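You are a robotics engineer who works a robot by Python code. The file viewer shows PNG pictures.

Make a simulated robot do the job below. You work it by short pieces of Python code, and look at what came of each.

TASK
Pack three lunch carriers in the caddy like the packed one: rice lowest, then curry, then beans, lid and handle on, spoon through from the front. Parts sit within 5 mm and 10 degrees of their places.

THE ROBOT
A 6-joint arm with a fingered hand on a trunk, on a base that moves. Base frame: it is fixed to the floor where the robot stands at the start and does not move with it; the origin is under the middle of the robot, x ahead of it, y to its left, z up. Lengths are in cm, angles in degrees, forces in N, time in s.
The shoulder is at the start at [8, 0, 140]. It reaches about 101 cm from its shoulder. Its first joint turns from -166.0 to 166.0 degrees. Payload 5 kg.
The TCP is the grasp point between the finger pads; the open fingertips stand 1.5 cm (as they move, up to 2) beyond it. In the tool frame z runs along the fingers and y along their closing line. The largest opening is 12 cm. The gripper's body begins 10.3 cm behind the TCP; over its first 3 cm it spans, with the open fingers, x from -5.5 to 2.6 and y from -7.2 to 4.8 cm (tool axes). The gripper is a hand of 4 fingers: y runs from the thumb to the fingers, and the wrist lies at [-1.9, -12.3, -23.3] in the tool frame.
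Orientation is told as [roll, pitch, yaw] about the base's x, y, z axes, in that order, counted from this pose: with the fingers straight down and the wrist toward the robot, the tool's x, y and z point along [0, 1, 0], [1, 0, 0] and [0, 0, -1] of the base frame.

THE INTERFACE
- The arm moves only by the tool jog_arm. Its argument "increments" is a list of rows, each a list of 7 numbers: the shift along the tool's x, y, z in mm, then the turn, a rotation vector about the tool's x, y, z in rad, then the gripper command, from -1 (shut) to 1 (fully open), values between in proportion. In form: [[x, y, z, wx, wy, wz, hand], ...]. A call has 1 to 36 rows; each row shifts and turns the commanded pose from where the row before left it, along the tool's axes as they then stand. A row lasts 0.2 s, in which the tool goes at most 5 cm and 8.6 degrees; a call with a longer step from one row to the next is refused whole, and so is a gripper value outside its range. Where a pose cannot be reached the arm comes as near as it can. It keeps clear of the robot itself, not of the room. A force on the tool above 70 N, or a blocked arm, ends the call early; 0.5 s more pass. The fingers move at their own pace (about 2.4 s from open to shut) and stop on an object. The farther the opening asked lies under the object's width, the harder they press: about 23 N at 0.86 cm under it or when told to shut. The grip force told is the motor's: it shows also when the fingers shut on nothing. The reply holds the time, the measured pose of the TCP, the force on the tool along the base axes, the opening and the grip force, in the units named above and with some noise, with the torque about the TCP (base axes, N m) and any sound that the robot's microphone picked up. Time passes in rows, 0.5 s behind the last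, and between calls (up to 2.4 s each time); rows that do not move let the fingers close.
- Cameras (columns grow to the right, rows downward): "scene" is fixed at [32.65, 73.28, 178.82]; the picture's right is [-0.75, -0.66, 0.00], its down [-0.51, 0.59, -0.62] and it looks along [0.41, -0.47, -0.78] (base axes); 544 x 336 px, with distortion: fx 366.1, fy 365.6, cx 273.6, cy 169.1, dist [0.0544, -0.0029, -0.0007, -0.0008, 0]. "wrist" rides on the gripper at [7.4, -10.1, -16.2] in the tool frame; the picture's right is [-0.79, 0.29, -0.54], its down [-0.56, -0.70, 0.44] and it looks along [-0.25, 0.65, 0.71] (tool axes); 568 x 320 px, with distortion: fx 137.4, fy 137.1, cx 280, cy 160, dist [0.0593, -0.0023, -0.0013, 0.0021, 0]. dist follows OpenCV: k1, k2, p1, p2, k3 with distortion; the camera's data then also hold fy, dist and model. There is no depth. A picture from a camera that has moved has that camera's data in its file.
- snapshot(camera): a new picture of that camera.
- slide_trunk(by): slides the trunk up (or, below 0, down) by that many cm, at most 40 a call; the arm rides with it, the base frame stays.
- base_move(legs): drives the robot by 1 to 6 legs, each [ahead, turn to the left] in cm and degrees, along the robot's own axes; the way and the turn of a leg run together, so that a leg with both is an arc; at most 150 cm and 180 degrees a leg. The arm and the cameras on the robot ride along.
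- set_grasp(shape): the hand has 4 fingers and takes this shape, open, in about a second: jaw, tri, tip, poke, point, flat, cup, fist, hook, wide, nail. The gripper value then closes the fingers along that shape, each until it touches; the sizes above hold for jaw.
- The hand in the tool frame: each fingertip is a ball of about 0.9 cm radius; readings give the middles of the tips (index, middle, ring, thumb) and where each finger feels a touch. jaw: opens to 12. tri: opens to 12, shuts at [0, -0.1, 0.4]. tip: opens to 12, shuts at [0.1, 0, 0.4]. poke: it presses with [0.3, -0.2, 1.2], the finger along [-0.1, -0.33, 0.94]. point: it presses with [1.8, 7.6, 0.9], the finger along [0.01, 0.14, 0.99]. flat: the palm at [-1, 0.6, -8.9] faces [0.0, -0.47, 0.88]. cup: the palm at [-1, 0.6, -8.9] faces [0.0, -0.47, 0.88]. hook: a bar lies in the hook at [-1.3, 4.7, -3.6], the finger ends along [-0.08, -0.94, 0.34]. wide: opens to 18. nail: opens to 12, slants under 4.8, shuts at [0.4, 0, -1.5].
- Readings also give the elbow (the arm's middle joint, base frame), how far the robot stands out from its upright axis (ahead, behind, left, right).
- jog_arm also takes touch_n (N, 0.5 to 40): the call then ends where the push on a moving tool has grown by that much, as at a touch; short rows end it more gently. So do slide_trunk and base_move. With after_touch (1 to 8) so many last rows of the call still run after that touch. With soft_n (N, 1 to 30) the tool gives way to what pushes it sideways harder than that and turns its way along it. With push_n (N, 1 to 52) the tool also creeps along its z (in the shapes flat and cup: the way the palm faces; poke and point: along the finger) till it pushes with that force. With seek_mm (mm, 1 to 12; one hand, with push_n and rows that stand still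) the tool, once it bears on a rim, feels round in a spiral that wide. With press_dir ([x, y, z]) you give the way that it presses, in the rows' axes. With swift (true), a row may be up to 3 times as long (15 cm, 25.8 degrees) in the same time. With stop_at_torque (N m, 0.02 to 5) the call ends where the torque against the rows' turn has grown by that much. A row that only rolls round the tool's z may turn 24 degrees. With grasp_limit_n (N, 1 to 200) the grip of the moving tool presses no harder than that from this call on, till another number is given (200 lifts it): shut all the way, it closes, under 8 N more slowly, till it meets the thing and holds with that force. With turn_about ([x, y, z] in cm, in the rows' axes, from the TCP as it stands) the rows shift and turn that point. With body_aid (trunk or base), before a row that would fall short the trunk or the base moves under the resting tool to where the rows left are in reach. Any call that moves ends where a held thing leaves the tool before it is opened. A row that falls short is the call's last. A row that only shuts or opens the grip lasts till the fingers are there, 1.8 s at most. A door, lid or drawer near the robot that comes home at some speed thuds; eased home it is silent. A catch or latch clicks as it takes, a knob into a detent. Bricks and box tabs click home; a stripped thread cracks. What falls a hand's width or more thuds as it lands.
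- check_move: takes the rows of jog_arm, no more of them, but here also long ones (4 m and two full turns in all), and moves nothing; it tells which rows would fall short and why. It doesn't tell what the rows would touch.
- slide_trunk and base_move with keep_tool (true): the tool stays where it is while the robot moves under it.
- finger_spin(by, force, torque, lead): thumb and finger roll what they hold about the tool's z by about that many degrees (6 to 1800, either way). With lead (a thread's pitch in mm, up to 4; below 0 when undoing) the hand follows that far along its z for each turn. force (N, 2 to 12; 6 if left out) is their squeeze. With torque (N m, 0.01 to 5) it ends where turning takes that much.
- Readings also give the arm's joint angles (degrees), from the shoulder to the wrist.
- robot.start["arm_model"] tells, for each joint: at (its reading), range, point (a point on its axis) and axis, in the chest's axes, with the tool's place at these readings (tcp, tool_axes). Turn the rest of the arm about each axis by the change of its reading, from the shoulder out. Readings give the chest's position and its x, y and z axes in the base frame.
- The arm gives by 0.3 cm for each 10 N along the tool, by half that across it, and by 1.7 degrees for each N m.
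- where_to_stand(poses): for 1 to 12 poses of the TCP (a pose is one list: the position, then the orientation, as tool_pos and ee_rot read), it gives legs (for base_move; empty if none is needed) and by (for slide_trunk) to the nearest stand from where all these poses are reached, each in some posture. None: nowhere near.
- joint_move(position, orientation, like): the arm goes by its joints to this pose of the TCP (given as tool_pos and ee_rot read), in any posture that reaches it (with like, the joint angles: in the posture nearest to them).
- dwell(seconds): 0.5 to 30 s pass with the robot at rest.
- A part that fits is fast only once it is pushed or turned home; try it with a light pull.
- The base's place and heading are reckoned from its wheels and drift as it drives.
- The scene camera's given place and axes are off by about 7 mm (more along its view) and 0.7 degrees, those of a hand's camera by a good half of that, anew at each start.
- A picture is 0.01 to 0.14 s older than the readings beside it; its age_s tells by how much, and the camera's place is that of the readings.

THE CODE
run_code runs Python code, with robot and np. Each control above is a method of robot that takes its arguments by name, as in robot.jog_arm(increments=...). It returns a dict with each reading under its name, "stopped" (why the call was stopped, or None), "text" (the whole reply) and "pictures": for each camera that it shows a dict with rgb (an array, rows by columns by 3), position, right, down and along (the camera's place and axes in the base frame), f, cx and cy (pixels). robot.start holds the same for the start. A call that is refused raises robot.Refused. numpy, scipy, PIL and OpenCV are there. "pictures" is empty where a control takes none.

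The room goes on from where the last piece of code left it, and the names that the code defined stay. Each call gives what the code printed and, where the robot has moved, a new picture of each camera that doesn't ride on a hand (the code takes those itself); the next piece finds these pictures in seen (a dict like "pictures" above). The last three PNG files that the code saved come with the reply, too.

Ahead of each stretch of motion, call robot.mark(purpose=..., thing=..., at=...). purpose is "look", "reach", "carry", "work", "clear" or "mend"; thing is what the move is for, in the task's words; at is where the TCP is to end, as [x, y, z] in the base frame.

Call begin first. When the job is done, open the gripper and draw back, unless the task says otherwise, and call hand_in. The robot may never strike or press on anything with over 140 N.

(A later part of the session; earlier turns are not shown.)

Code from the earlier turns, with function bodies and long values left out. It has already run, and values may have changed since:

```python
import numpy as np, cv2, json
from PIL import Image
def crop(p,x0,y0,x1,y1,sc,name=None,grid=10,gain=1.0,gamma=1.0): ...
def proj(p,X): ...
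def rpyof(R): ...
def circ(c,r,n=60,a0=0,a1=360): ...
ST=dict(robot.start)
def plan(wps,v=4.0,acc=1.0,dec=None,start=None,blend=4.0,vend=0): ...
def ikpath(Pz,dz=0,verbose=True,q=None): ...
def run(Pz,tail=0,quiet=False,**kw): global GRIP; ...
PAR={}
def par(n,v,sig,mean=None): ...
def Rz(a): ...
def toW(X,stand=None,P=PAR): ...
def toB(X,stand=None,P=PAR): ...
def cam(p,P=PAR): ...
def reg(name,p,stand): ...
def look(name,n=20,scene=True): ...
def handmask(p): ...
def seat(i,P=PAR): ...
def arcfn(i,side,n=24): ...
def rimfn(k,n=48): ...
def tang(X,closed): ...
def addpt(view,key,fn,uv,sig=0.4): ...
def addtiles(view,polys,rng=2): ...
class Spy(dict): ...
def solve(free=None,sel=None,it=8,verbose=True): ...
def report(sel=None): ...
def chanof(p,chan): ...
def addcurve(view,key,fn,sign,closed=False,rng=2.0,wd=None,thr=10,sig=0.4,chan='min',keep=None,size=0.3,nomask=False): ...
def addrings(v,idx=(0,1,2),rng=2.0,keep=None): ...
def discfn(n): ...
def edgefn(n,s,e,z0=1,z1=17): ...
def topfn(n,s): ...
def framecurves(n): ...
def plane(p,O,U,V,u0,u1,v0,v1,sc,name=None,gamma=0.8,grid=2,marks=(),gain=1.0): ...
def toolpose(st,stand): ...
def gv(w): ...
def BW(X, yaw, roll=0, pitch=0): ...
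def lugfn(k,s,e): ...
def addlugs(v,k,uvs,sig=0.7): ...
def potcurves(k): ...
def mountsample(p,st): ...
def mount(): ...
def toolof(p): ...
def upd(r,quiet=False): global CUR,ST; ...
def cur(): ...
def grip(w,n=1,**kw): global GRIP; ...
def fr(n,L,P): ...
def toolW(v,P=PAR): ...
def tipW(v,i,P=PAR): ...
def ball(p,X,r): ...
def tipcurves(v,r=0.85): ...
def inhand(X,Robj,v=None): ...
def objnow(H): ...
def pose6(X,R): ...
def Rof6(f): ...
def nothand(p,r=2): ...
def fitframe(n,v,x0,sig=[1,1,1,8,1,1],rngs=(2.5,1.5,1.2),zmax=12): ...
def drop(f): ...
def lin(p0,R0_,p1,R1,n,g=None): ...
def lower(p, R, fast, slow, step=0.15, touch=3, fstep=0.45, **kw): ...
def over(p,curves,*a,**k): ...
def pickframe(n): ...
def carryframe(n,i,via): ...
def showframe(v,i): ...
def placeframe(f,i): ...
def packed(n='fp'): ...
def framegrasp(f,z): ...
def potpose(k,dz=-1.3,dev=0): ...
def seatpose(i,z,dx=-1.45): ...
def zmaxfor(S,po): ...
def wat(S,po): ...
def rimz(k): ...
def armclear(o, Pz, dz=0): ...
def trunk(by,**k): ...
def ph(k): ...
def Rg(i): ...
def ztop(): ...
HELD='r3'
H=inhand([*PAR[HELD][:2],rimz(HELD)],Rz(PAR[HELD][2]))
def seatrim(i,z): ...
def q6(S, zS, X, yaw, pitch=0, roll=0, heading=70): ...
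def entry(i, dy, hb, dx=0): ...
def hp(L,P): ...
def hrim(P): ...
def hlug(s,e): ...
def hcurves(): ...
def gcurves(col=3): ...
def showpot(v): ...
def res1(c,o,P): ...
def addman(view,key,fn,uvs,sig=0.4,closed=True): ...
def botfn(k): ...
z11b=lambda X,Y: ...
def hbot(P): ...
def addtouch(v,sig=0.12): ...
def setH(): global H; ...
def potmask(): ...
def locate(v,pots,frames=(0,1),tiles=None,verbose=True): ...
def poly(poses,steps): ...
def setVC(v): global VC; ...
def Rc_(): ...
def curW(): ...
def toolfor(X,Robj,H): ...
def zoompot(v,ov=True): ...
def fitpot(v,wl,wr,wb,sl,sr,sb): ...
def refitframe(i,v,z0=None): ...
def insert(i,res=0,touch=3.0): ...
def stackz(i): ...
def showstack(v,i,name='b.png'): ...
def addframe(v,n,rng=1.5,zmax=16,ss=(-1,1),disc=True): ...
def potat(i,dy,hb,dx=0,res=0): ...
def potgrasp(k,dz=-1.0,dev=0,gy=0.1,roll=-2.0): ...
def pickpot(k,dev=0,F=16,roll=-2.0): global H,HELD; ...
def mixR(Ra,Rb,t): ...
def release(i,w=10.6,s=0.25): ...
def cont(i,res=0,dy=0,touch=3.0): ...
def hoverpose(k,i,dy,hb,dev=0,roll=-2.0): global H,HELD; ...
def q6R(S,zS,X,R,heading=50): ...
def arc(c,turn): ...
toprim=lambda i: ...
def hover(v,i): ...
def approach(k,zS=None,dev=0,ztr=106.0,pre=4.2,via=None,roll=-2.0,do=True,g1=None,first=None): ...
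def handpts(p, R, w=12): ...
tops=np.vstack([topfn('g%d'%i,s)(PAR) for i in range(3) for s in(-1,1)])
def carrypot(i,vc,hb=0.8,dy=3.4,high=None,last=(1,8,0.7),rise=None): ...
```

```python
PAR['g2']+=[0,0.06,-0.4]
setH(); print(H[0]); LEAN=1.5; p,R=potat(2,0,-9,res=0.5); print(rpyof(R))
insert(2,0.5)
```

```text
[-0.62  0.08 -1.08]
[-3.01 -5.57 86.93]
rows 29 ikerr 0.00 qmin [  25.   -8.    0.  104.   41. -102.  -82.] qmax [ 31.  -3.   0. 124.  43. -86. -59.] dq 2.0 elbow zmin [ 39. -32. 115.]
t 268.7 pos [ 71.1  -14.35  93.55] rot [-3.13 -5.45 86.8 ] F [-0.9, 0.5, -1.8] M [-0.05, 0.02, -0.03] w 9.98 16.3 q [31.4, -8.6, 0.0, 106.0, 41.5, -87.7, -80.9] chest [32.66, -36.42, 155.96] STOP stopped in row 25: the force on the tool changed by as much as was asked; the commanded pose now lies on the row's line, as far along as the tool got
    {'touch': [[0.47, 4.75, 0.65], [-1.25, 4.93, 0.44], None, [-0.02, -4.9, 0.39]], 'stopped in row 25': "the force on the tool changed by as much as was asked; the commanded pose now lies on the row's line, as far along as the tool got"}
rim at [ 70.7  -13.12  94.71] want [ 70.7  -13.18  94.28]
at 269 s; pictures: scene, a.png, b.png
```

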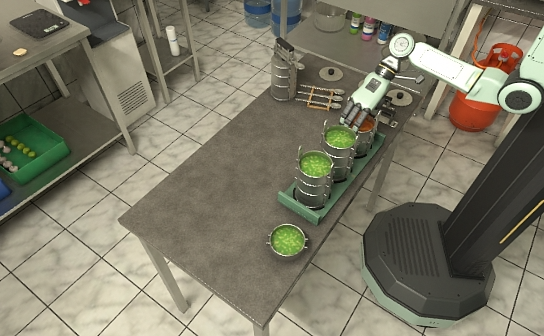

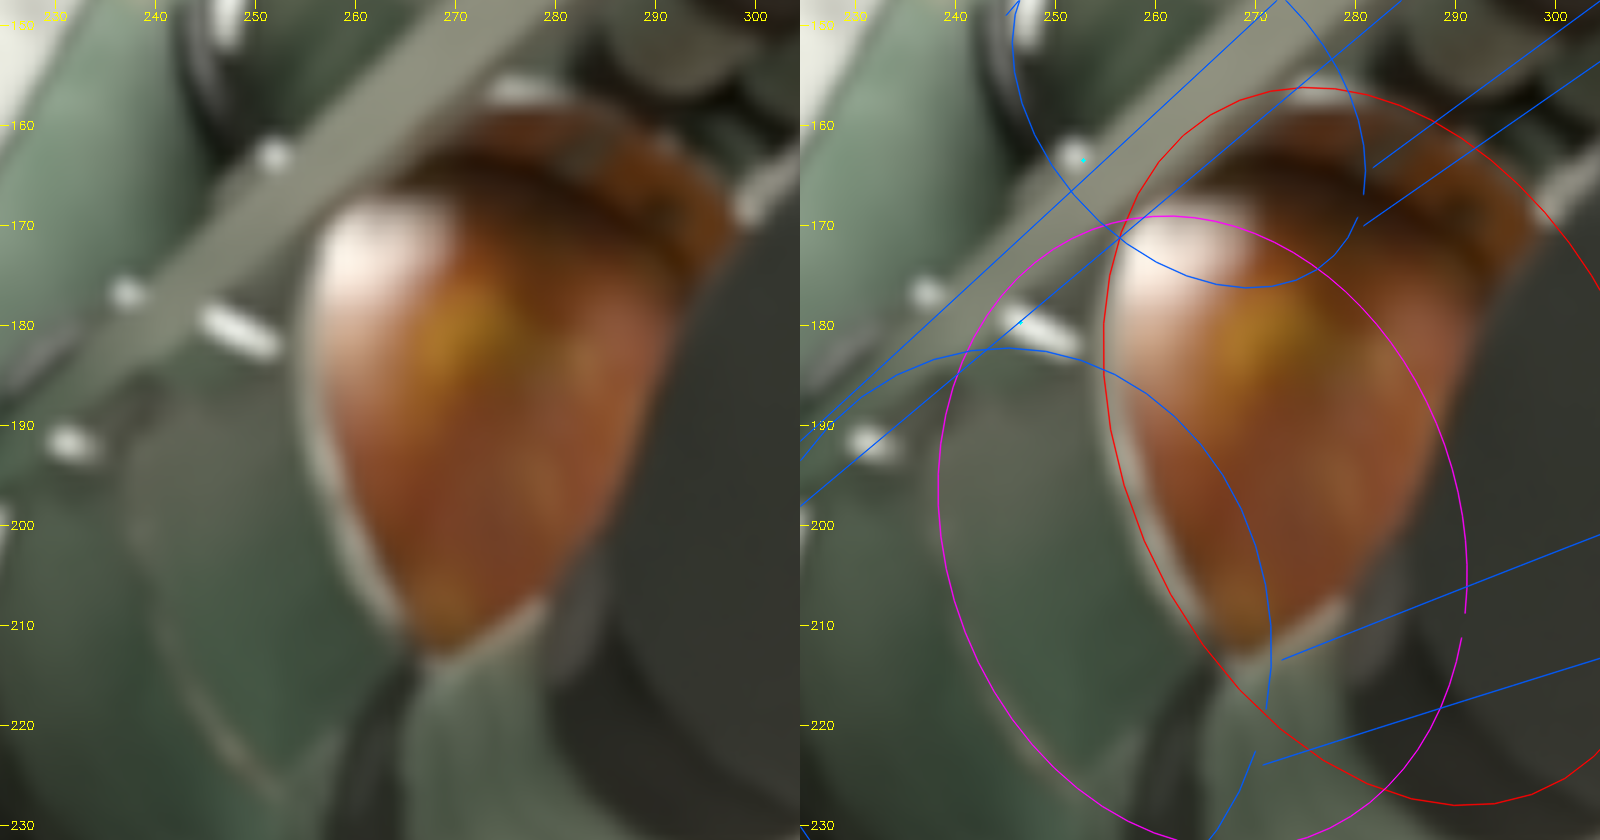

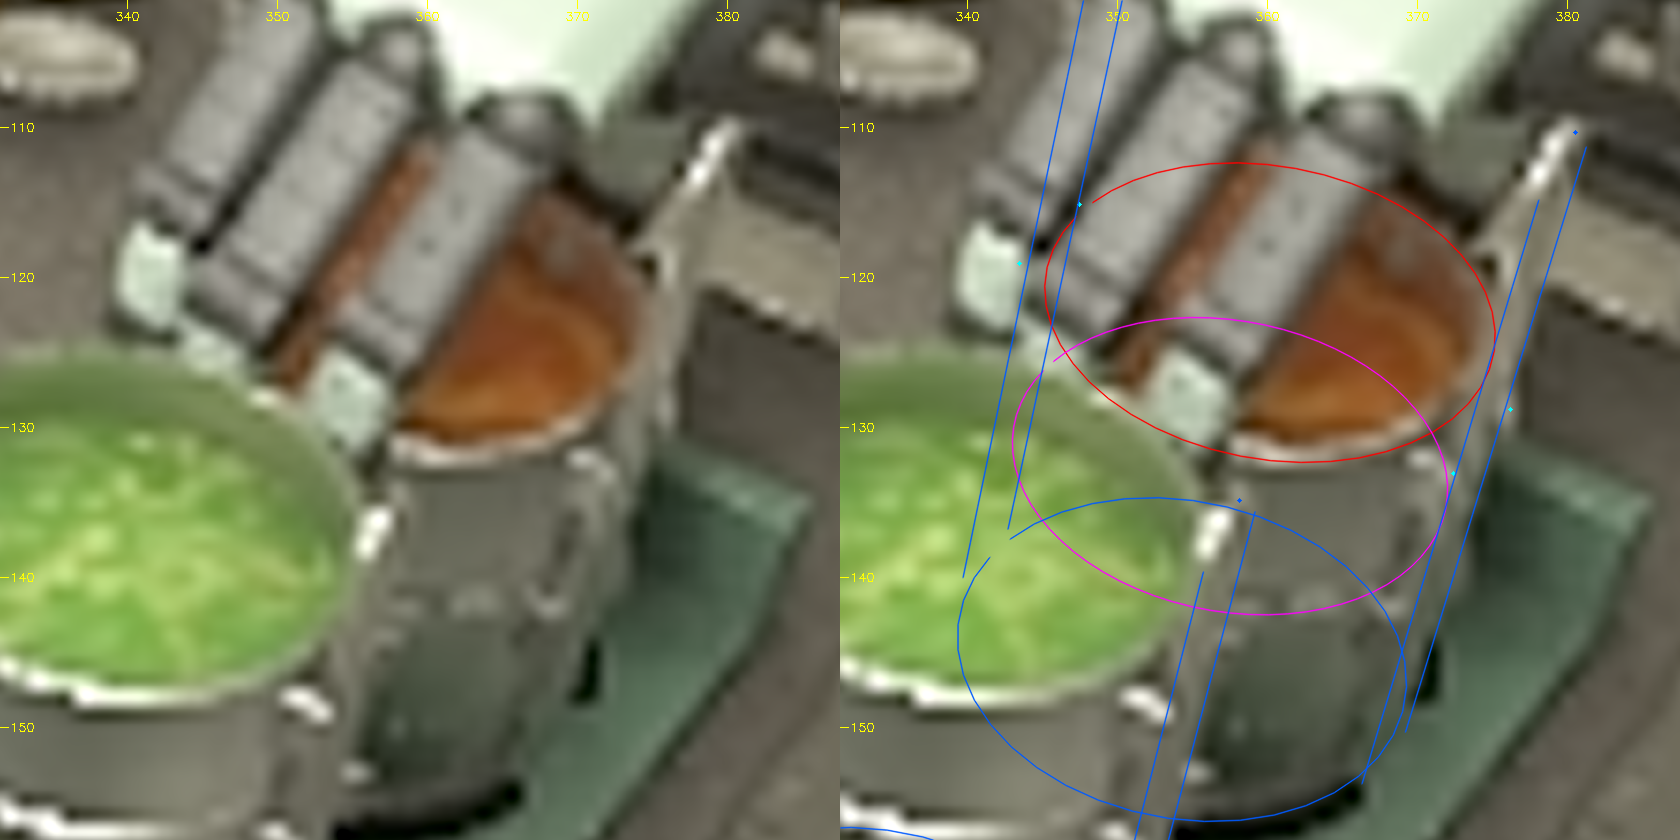

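```python
release(2,10.7,0.15)
ims=[]
for v in('r2pre','b3pre','c2h','st3'):
    c=cam(v)['position']; u=np.round(proj(cam(v+'_s'),c)[0]).astype(int); pw,Rw=toolW(v)
    cv=[(np.array([c+d*Rw[:,j] for d in(0,3)]),j) for j in range(3)]
    ims.append(over(cam(v+'_s'),cv,(u[0]-35,max(0,u[1]-30),u[0]+25,max(0,u[1]-30)+55),8))
Image.fromarray(np.vstack([np.hstack(ims[:2]),np.hstack(ims[2:])])).save('a.png')
```

```text
t 270.1 pos [ 71.24 -14.59  93.56] rot [-3.14 -5.67 86.79] F [-0.2, -0.2, -0.6] M [0.02, 0.0, -0.01] w 10.38 0.0 q [31.7, -8.6, 0.0, 105.9, 41.8, -87.8, -81.3] chest [32.66, -36.43, 155.96]  
[[0.67, 5.82, 0.52], [-1.43, 5.85, 0.53], [-3.67, 5.54, 0.04], [0.06, -5.85, 0.55]]
at 270 s; pictures: scene, a.png
```

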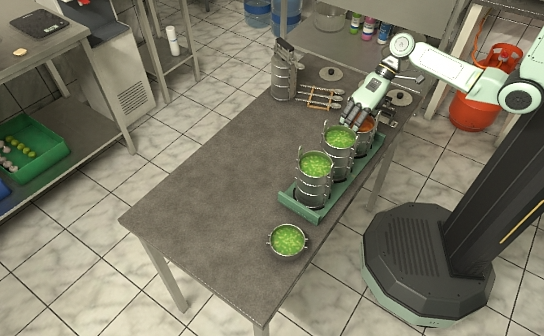

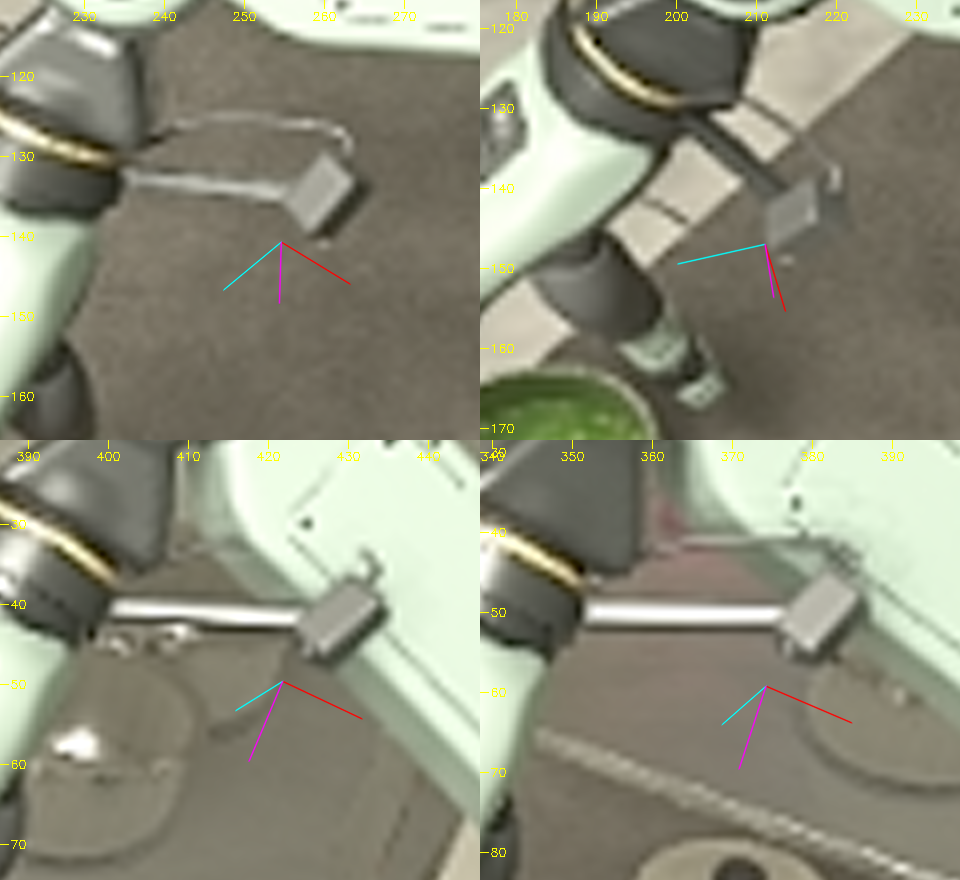

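```python
PITCH=0; GX=-0.8
Pz=approach('b1',zS=151.5,dev=-12,roll=-1,do=False,via=np.array([65.5,28.5]),ztr=106.5)
for p,R,g in Pz[-10:]:
    X=handpts(p,R); d=np.linalg.norm(X[:,None,:2]-tops[None,:,:2],axis=2); dd=np.hypot(d,np.maximum(0,X[:,2:]-102.7)); print(p.round(1),dd.min().round(1),np.unravel_index(dd.argmin(),dd.shape), 'thumb',X[2].round(1))
```

```text
rows 21 ikerr 0.01 qmin [ -23.   -8.    0.   47.   27. -104.  -81.] qmax [ 33.  36.   0. 124.  43. -62. -46.] dq 11.0 elbow zmin [ 39. -32. 115.]
(np.float64(16.3), array([ 52.,  -7., 125.])) zt 93.786528983441
rows 1 ikerr 0.01 qmin [-23.  36.   0.  31.  33. -62. -72.] qmax [-23.  40.   0.  47.  37. -53. -64.] dq 15.0 elbow zmin [ 53.  -9. 121.]
(np.float64(9.2), array([ 53.,  -5., 123.]))
[ 67.9  10.6 106.5] 5.5 (np.int64(4), np.int64(0)) thumb [ 67.9   4.6 105.1]
[ 67.3  15.  106.5] 5.0 (np.int64(3), np.int64(0)) thumb [ 67.5   9.  105.1]
[ 66.7  19.3 106.5] 4.0 (np.int64(3), np.int64(0)) thumb [ 67.2  13.3 105.2]
[ 66.1  23.7 106.5] 5.9 (np.int64(2), np.int64(0)) thumb [ 66.8  17.7 105.2]
[ 65.4  27.7 105.1] 9.0 (np.int64(2), np.int64(0)) thumb [ 66.4  21.8 103.9]
[ 64.7  29.7 101.6] 10.9 (np.int64(2), np.int64(0)) thumb [ 66.1  24.  100.5]
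[64.2 30.4 98.3] 11.7 (np.int64(2), np.int64(0)) thumb [66.  24.8 97.3]
[64.  30.6 95.8] 10.3 (np.int64(8), np.int64(0)) thumb [65.9 25.  94.8]
[64.  30.7 94.3] 9.3 (np.int64(8), np.int64(0)) thumb [65.9 25.1 93.3]
[64.  30.7 93.8] 9.0 (np.int64(8), np.int64(0)) thumb [65.9 25.1 92.8]
at 270 s; pictures: none, as the robot has not moved
```

```python
approach('b1',zS=151.5,dev=-12,roll=-1,via=np.array([65.5,28.5]),ztr=106.5)
showstack('b1pre',2,'b.png')
```

```text
rows 21 ikerr 0.01 qmin [ -23.   -8.    0.   47.   27. -104.  -81.] qmax [ 33.  36.   0. 124.  43. -62. -46.] dq 11.0 elbow zmin [ 39. -32. 115.]
(np.float64(16.3), array([ 52.,  -7., 125.])) zt 93.786528983441
rows 1 ikerr 0.01 qmin [-23.  36.   0.  31.  33. -62. -72.] qmax [-23.  40.   0.  47.  37. -53. -64.] dq 15.0 elbow zmin [ 53.  -9. 121.]
(np.float64(9.2), array([ 53.,  -5., 123.]))
t 274.8 pos [63.73 30.57 93.76] rot [ -0.68   0.27 112.88] F [0.4, 0.2, 0.3] M [-0.01, -0.01, -0.02] w 12.14 0.1 q [-23.0, 35.7, 0.0, 47.2, 32.5, -62.7, -64.0] chest [32.66, -36.4, 155.96]  
t 275.9 pos [63.7  30.54 89.32] rot [ -0.7    0.29 112.9 ] F [-0.3, -0.2, 0.0] M [0.04, -0.02, -0.03] w 12.14 0.1 q [-23.0, 35.6, 0.0, 47.5, 32.4, -63.0, -63.8] chest [32.69, -36.42, 151.36]  
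v_b1pre [ 0.06 -0.03 -0.   -0.   -0.01 -0.  ] +- [0.04 0.03 0.05 0.1  0.1  0.1 ]
at 276 s; pictures: scene, a.png, b.png
```

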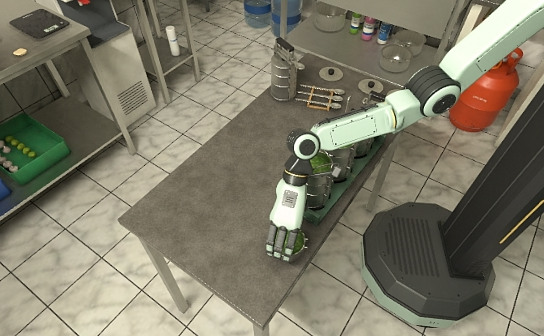

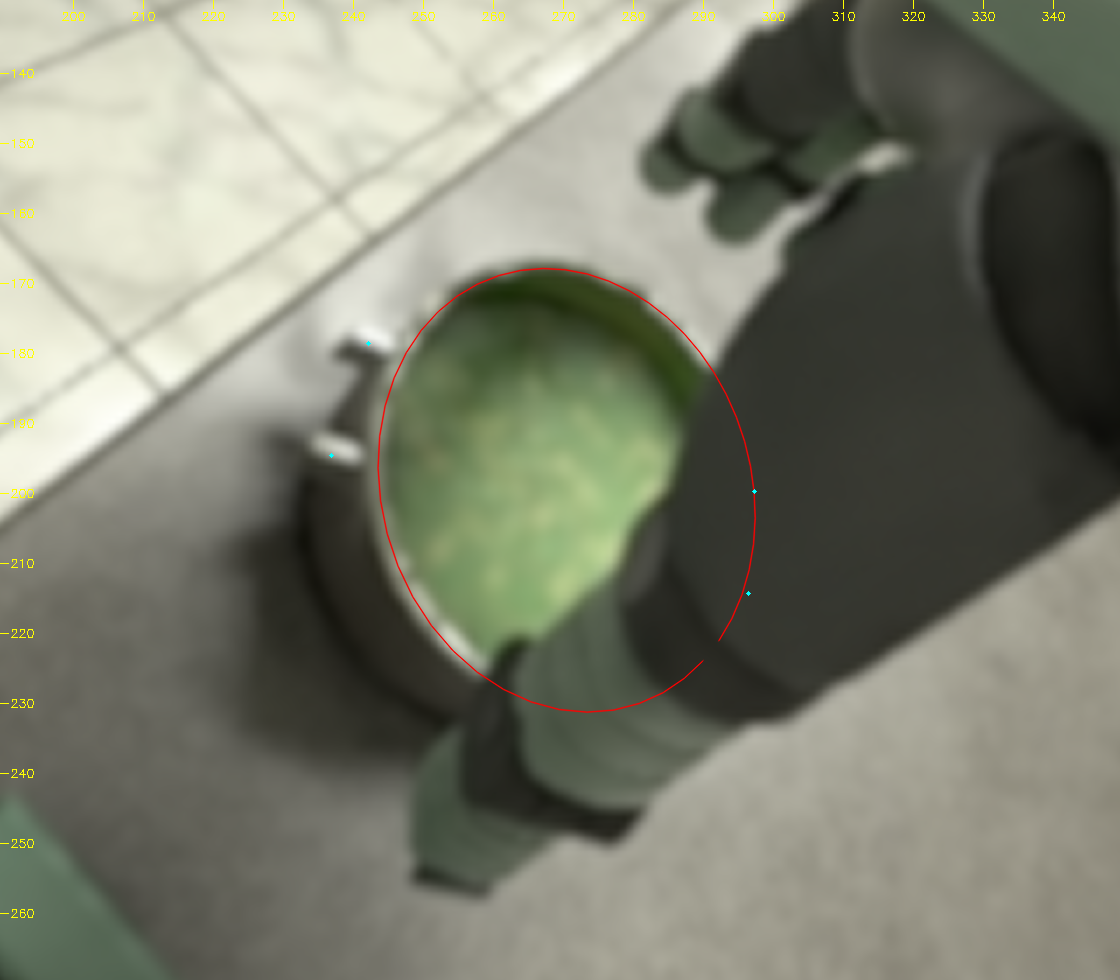

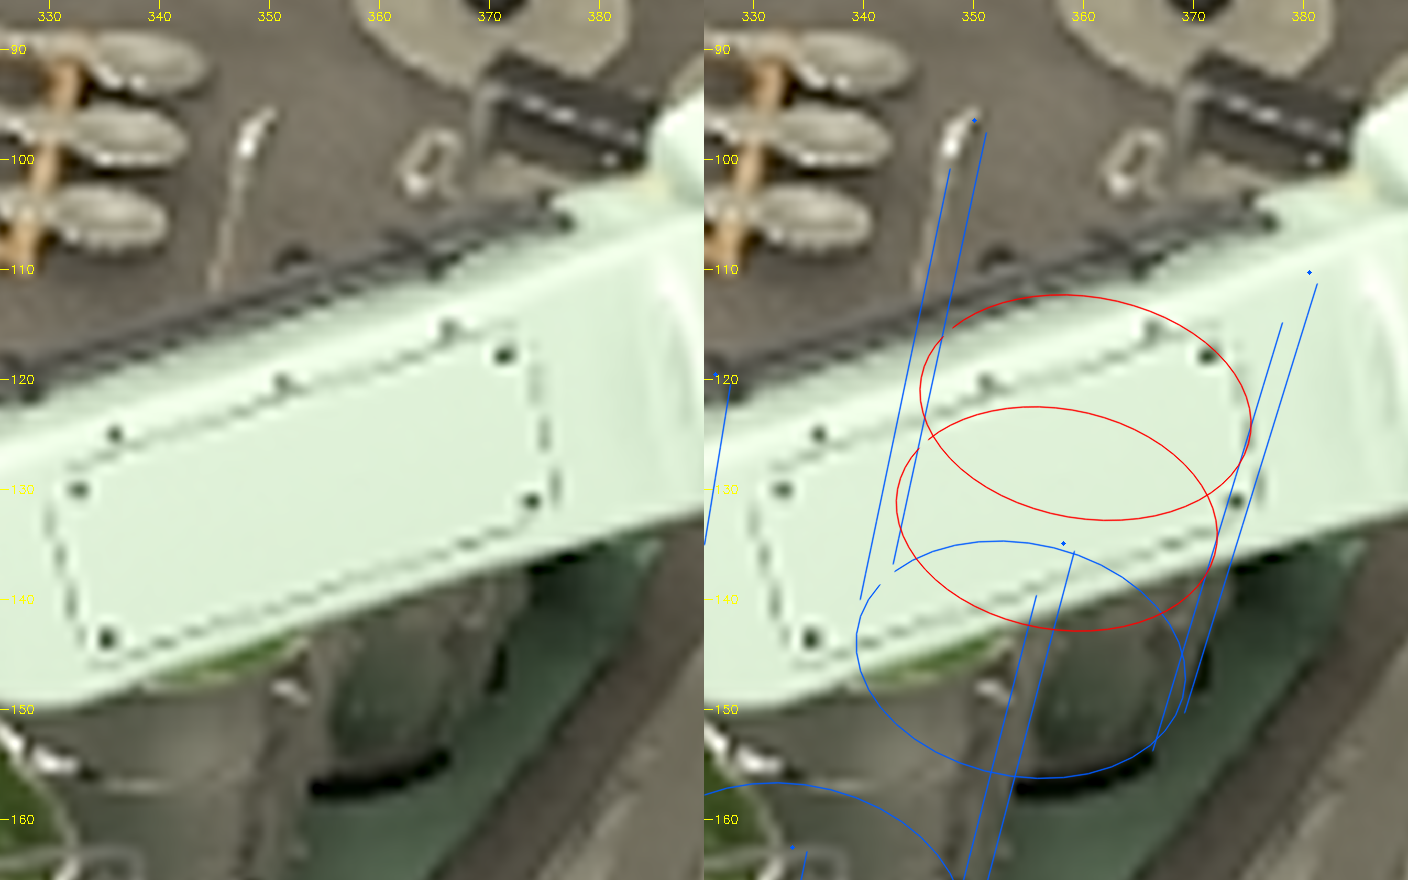

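```python
r=pickpot('b1',dev=-12,roll=-1)
LEAN=1.0
carrypot(2,'c2h',rise=np.array([0.5,-3]))
```

```text
rows 6 ikerr 0.01 qmin [-23.  36.   0.  32.  32. -63. -71.] qmax [-23.  40.   0.  48.  36. -53. -64.] dq 4.0 elbow zmin [ 53.  -9. 121.]
t 278.9 pos [63.96 30.76 85.03] rot [ -1.16   0.05 112.35] F [0.2, -0.6, 0.0] M [0.0, 0.01, -0.03] w 9.26 16.4 q [-23.0, 39.5, 0.0, 32.7, 36.1, -53.2, -70.9] chest [32.71, -36.4, 151.35]  
    {'mean force': [-0.03, -0.12, 0.04], 'touch': [[0.61, 5.11, 0.41], [-1.59, 5.24, 0.55], None, [0.07, -4.65, 0.41]]}
[[0.81, 5.7, 0.51], [-1.37, 5.89, 0.53], [-3.61, 5.33, -0.01], [0.04, -5.42, 0.44]]
H [-0.78  0.04 -1.2 ]
t 280.0 pos [63.78 30.77 89.46] rot [ -1.13   0.04 112.34] F [0.0, 0.3, -1.8] M [-0.03, -0.02, 0.0] w 9.26 16.5 q [-23.0, 39.7, 0.0, 32.1, 36.3, -52.9, -71.1] chest [32.79, -36.29, 155.94]  
    {'touch': [[0.53, 5.07, 0.49], [-1.49, 5.17, 0.49], None, [0.03, -4.62, 0.4]]}
rows 21 ikerr 0.00 qmin [ -23.   -4.    0.   33.   25. -102.  -71.] qmax [ 22.  39.   0. 125.  36. -53. -40.] dq 9.0 elbow zmin [ 40. -31. 115.]
(np.float64(13.1), array([ 53.,  -6., 127.]))
t 284.5 pos [ 70.97 -11.04 106.33] rot [-0.58 -1.34 81.43] F [-1.4, -0.3, -1.0] M [0.01, 0.04, 0.04] w 9.12 13.2 q [22.6, -3.6, 0.0, 124.7, 35.6, -101.4, -54.6] chest [32.68, -36.37, 156.0]  
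    {'touch': [[0.54, 5.05, 0.47], [-1.42, 5.24, 0.51], [-3.27, 4.5, 0.02], [0.03, -4.72, 0.3]]}
[[0.81, 5.7, 0.51], [-1.45, 5.81, 0.56], [-3.61, 5.33, -0.01], [0.02, -5.41, 0.31]]
v_b1h [-0.02 -0.02 -0.04 -0.04  0.01 -0.12] +- [0.03 0.03 0.04 0.08 0.1  0.08]
hp [ 70.68  -9.84 107.5    3.49   1.44   0.3 ]
('b1h', 'g0rim3') 35 med 0.46 rms 0.55 
('b1h', 'g1rim3') 21 med 0.28 rms 0.30 
('b1h', 'g2rim2') 15 med 0.23 rms 0.36 
('b1h', 'g2e-1-1') 8 med 0.12 rms 0.27
at 285 s; pictures: scene, a.png, b.png
```

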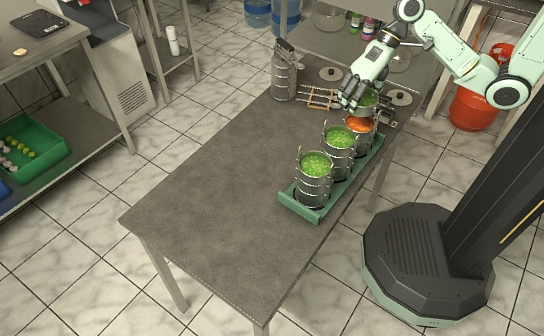

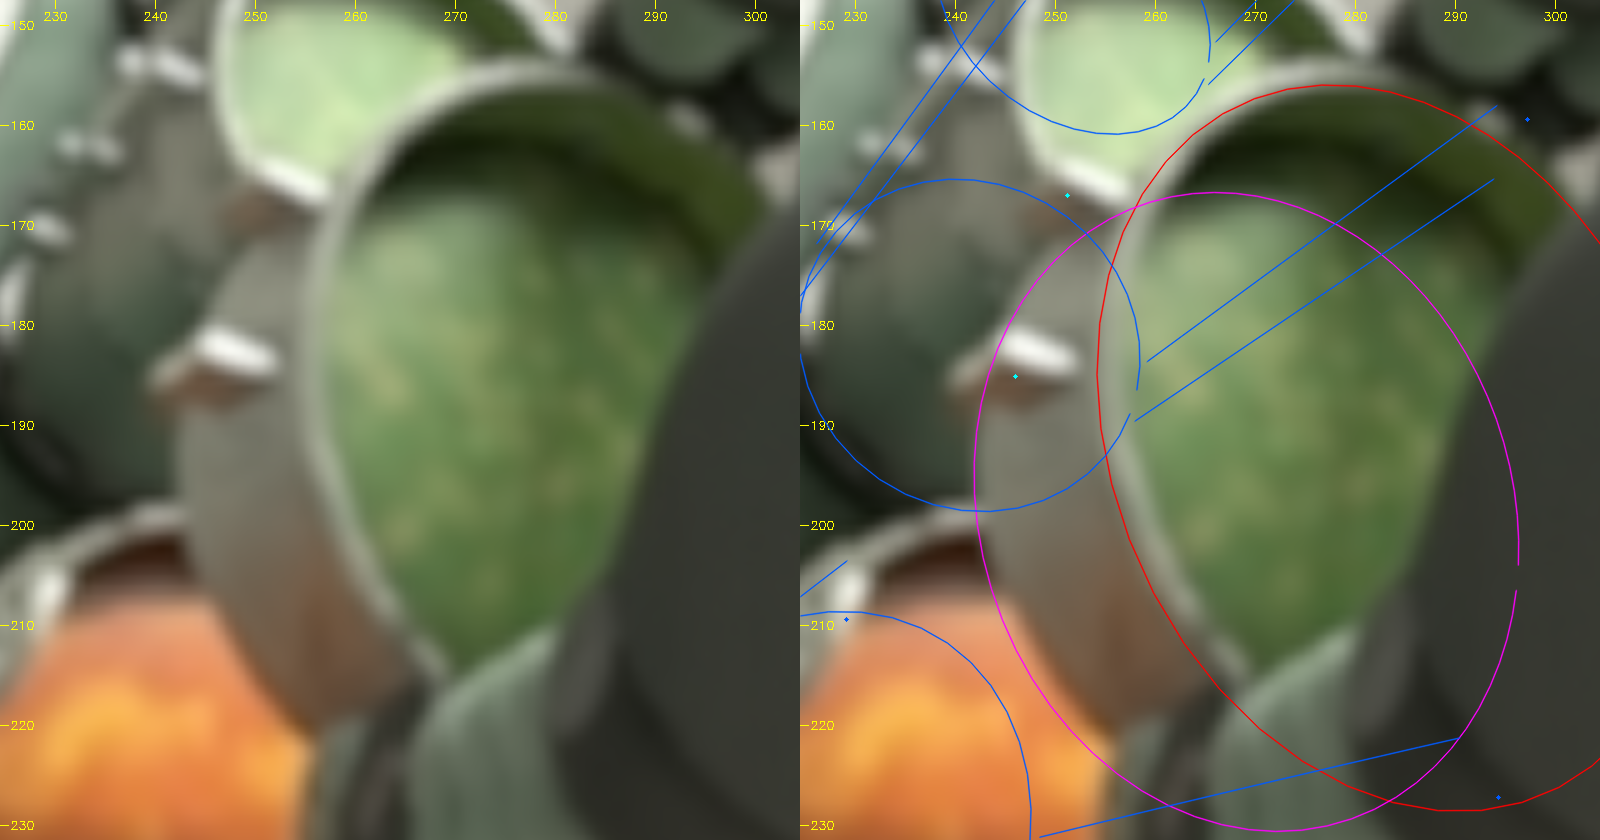

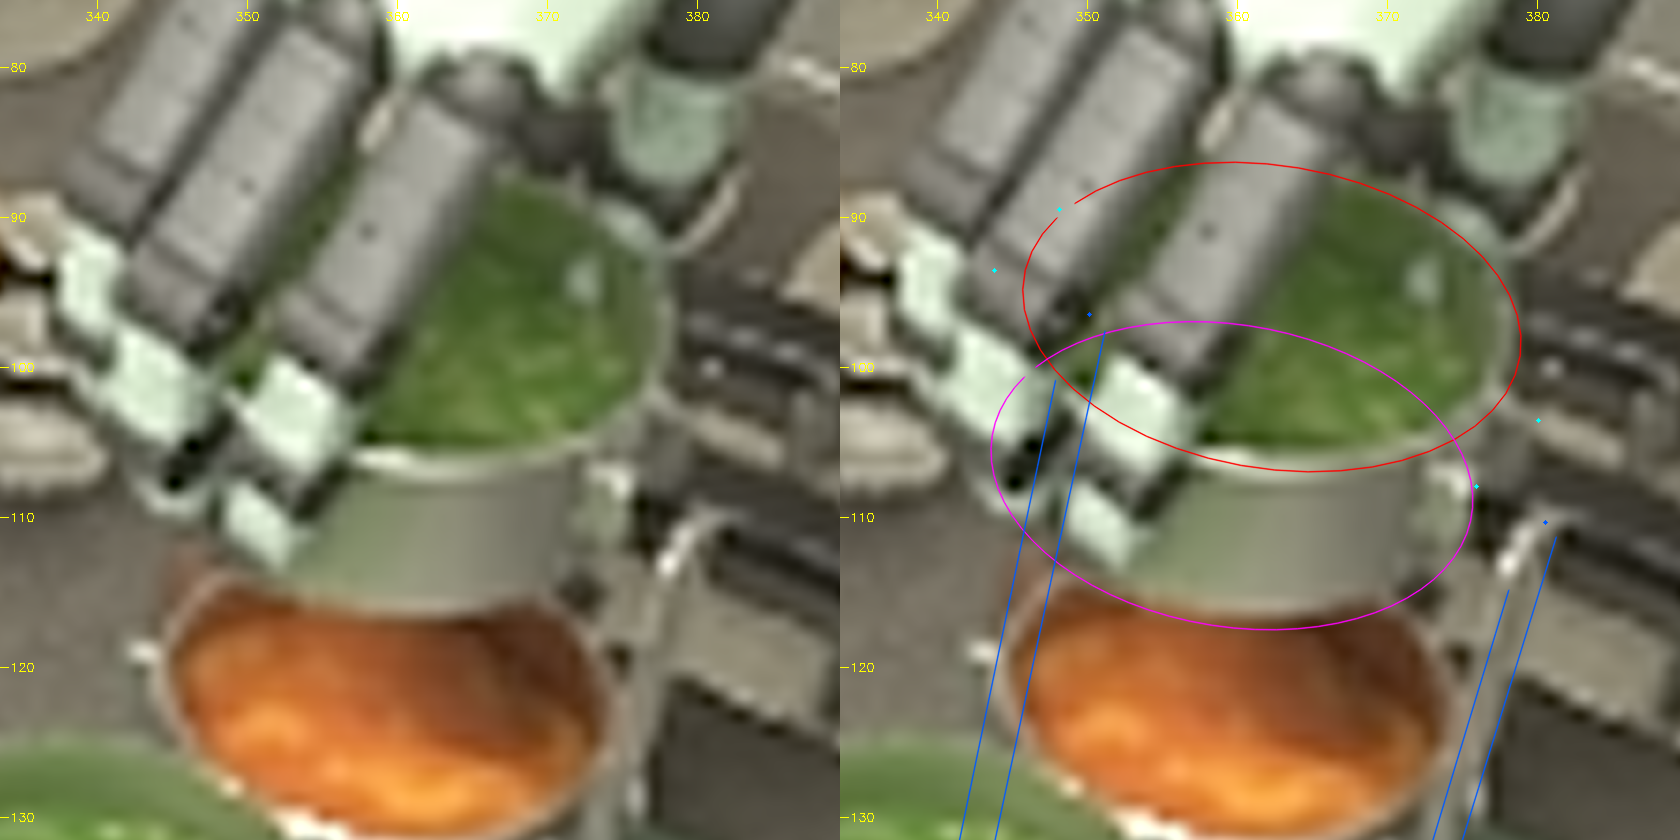

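```python
fitpot('b1h',[(266,173),(213,344)],[(303,400),(304,320),(322,225),(372,130),(440,80),(520,57),(320,490),(352,570),(400,635)],[(176,450),(180,530),(208,600),(250,675),(300,730),(205,300)],[(620,482)],[(390,470),(460,478),(540,465),(620,425),(668,360),(672,290)],[])
ov=over(cam('b1h'),gcurves(2)+[fr('g2',circ([0,0,11],4.9),PAR)],(190,190,270,280),10)
Image.fromarray(np.hstack([crop(cam('b1h'),190,190,270,280,10),ov])).save('c.png')
```

```text
hp [ 70.55  -9.58 107.61   3.7    2.22   1.04] +- [0.03 0.04 0.09 0.74 0.74 0.84]
('b1h', 'hpl1') 2 med 0.38 rms 0.38 [ 0.3 -0.4]
('b1h', 'hpl-1') 2 med 0.40 rms 0.40 [0.4 0.4]
('b1h_s', 'hpl1') 2 med 0.79 rms 0.88 [1.2 0.4]
('b1h', 'hprim') 9 med 0.33 rms 0.30 
('b1h', 'hpbot') 6 med 0.20 rms 0.21 
('b1h_s', 'hprim') 6 med 0.44 rms 0.52 
('b1h', 'hptouch') 4 med 0.05 rms 0.07
at 285 s; pictures: a.png, b.png, c.png
```

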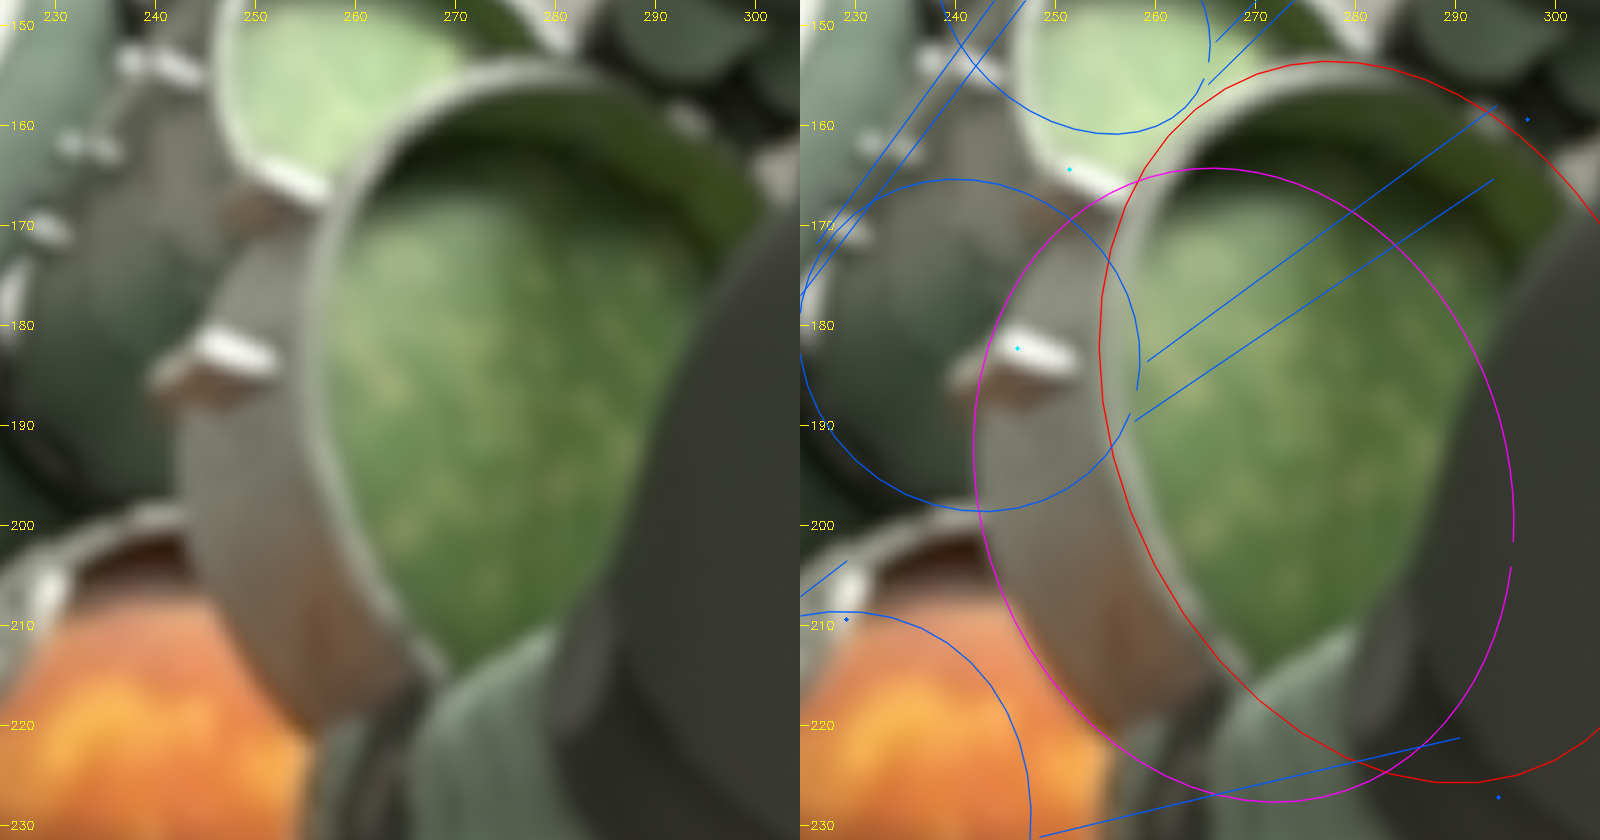

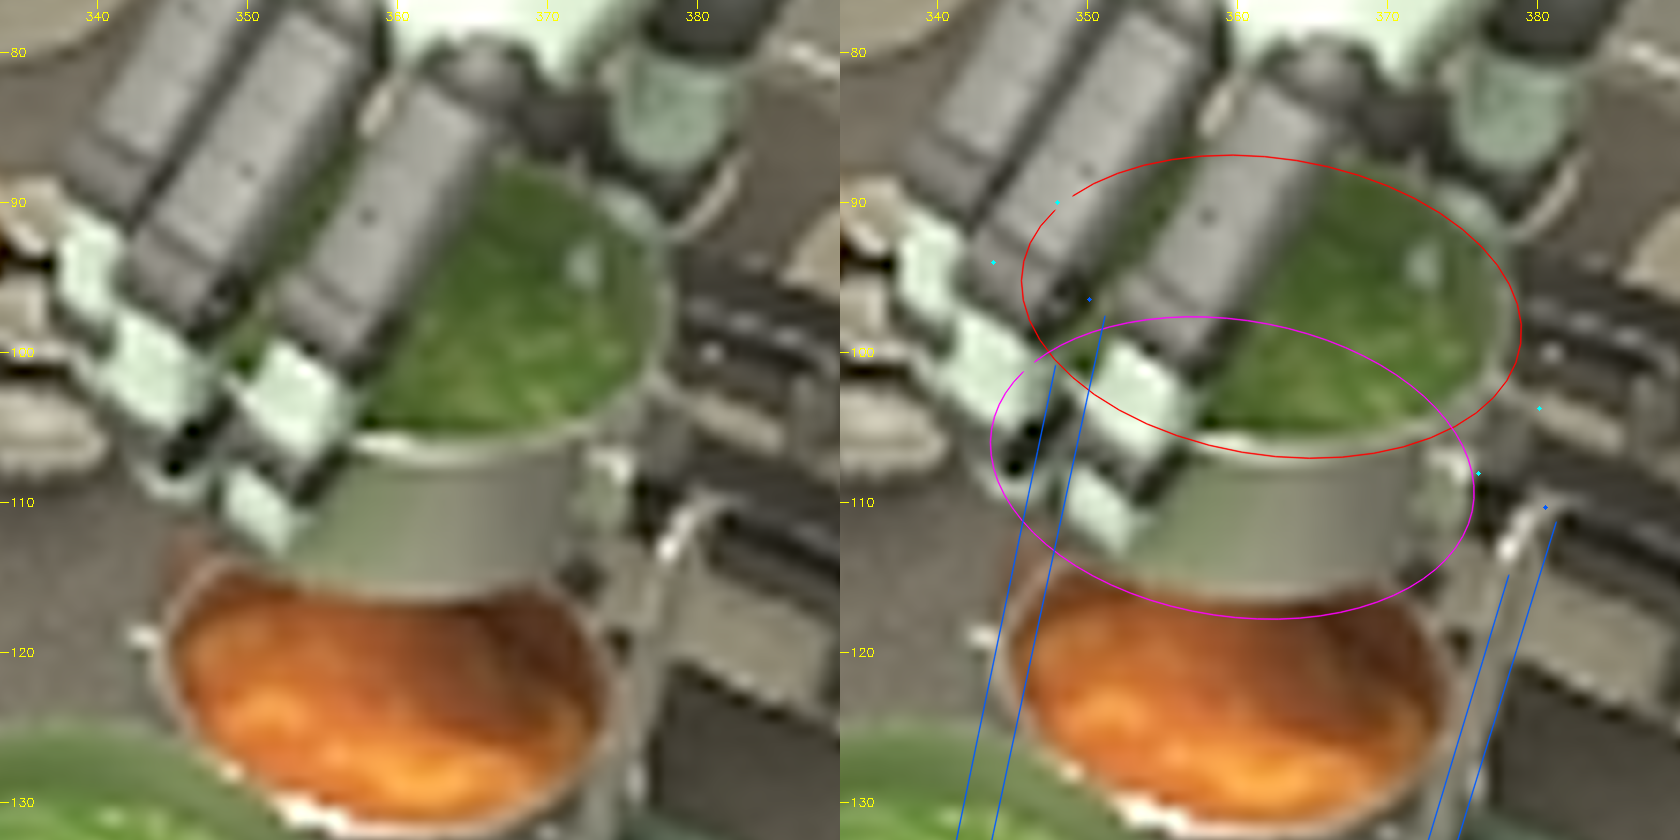

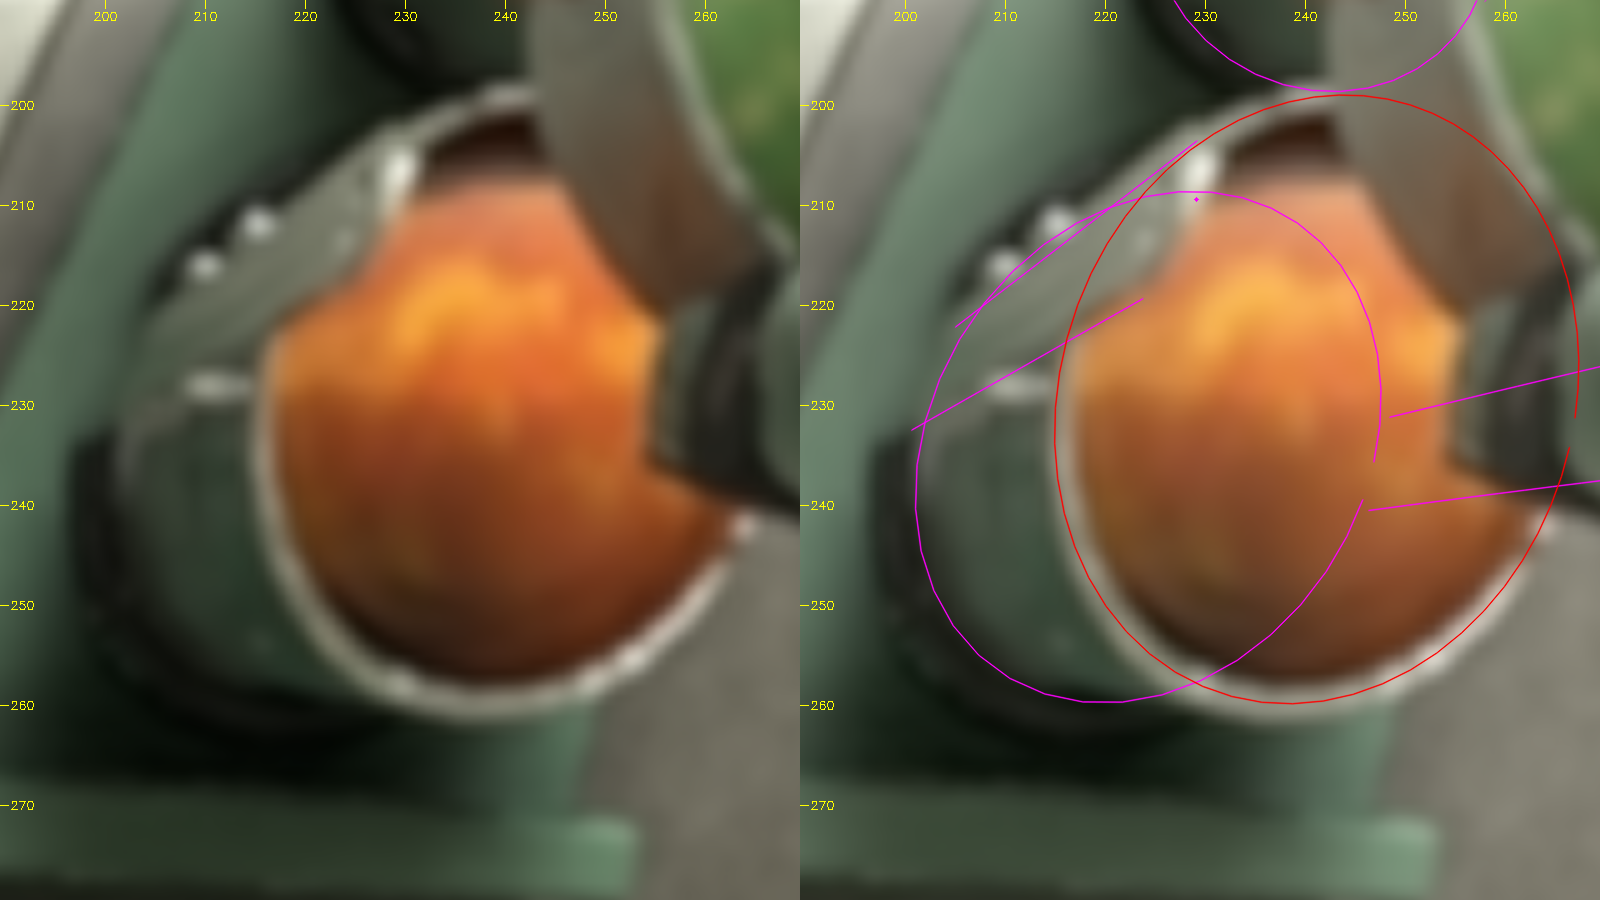

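```python
PAR['g2']+=[0,0.05,-0.5]
setH(); print(H[0]); p,R=potat(2,0,-9,res=0.0); print(rpyof(R))
insert(2,0.0)
```

```text
[-0.61  0.28 -1.31]
[-1.85 -0.37 80.65]
rows 26 ikerr 0.00 qmin [  23.   -9.    0.  113.   35. -101.  -69.] qmax [ 28.  -3.   0. 125.  36. -89. -55.] dq 2.0 elbow zmin [ 39. -32. 115.]
t 288.2 pos [ 70.96 -14.75 102.28] rot [-1.83 -0.14 80.59] F [-0.9, 1.5, -1.6] M [0.03, 0.04, 0.11] w 9.09 13.0 q [27.8, -6.9, 0.0, 121.3, 35.0, -98.0, -62.7] chest [32.64, -36.34, 156.0] STOP stopped in row 14: the force on the tool changed by as much as was asked; the commanded pose now lies on the row's line, as far along as the tool got
    {'touch': [[0.66, 5.11, 0.48], [-1.32, 5.34, 0.5], [-3.25, 4.52, 0.09], [-0.03, -4.76, 0.25]], 'stopped in row 14': "the force on the tool changed by as much as was asked; the commanded pose now lies on the row's line, as far along as the tool got"}
rim at [ 70.52 -13.26 103.56] want [ 70.7  -13.13  98.25]
at 288 s; pictures: scene, a.png, b.png
```

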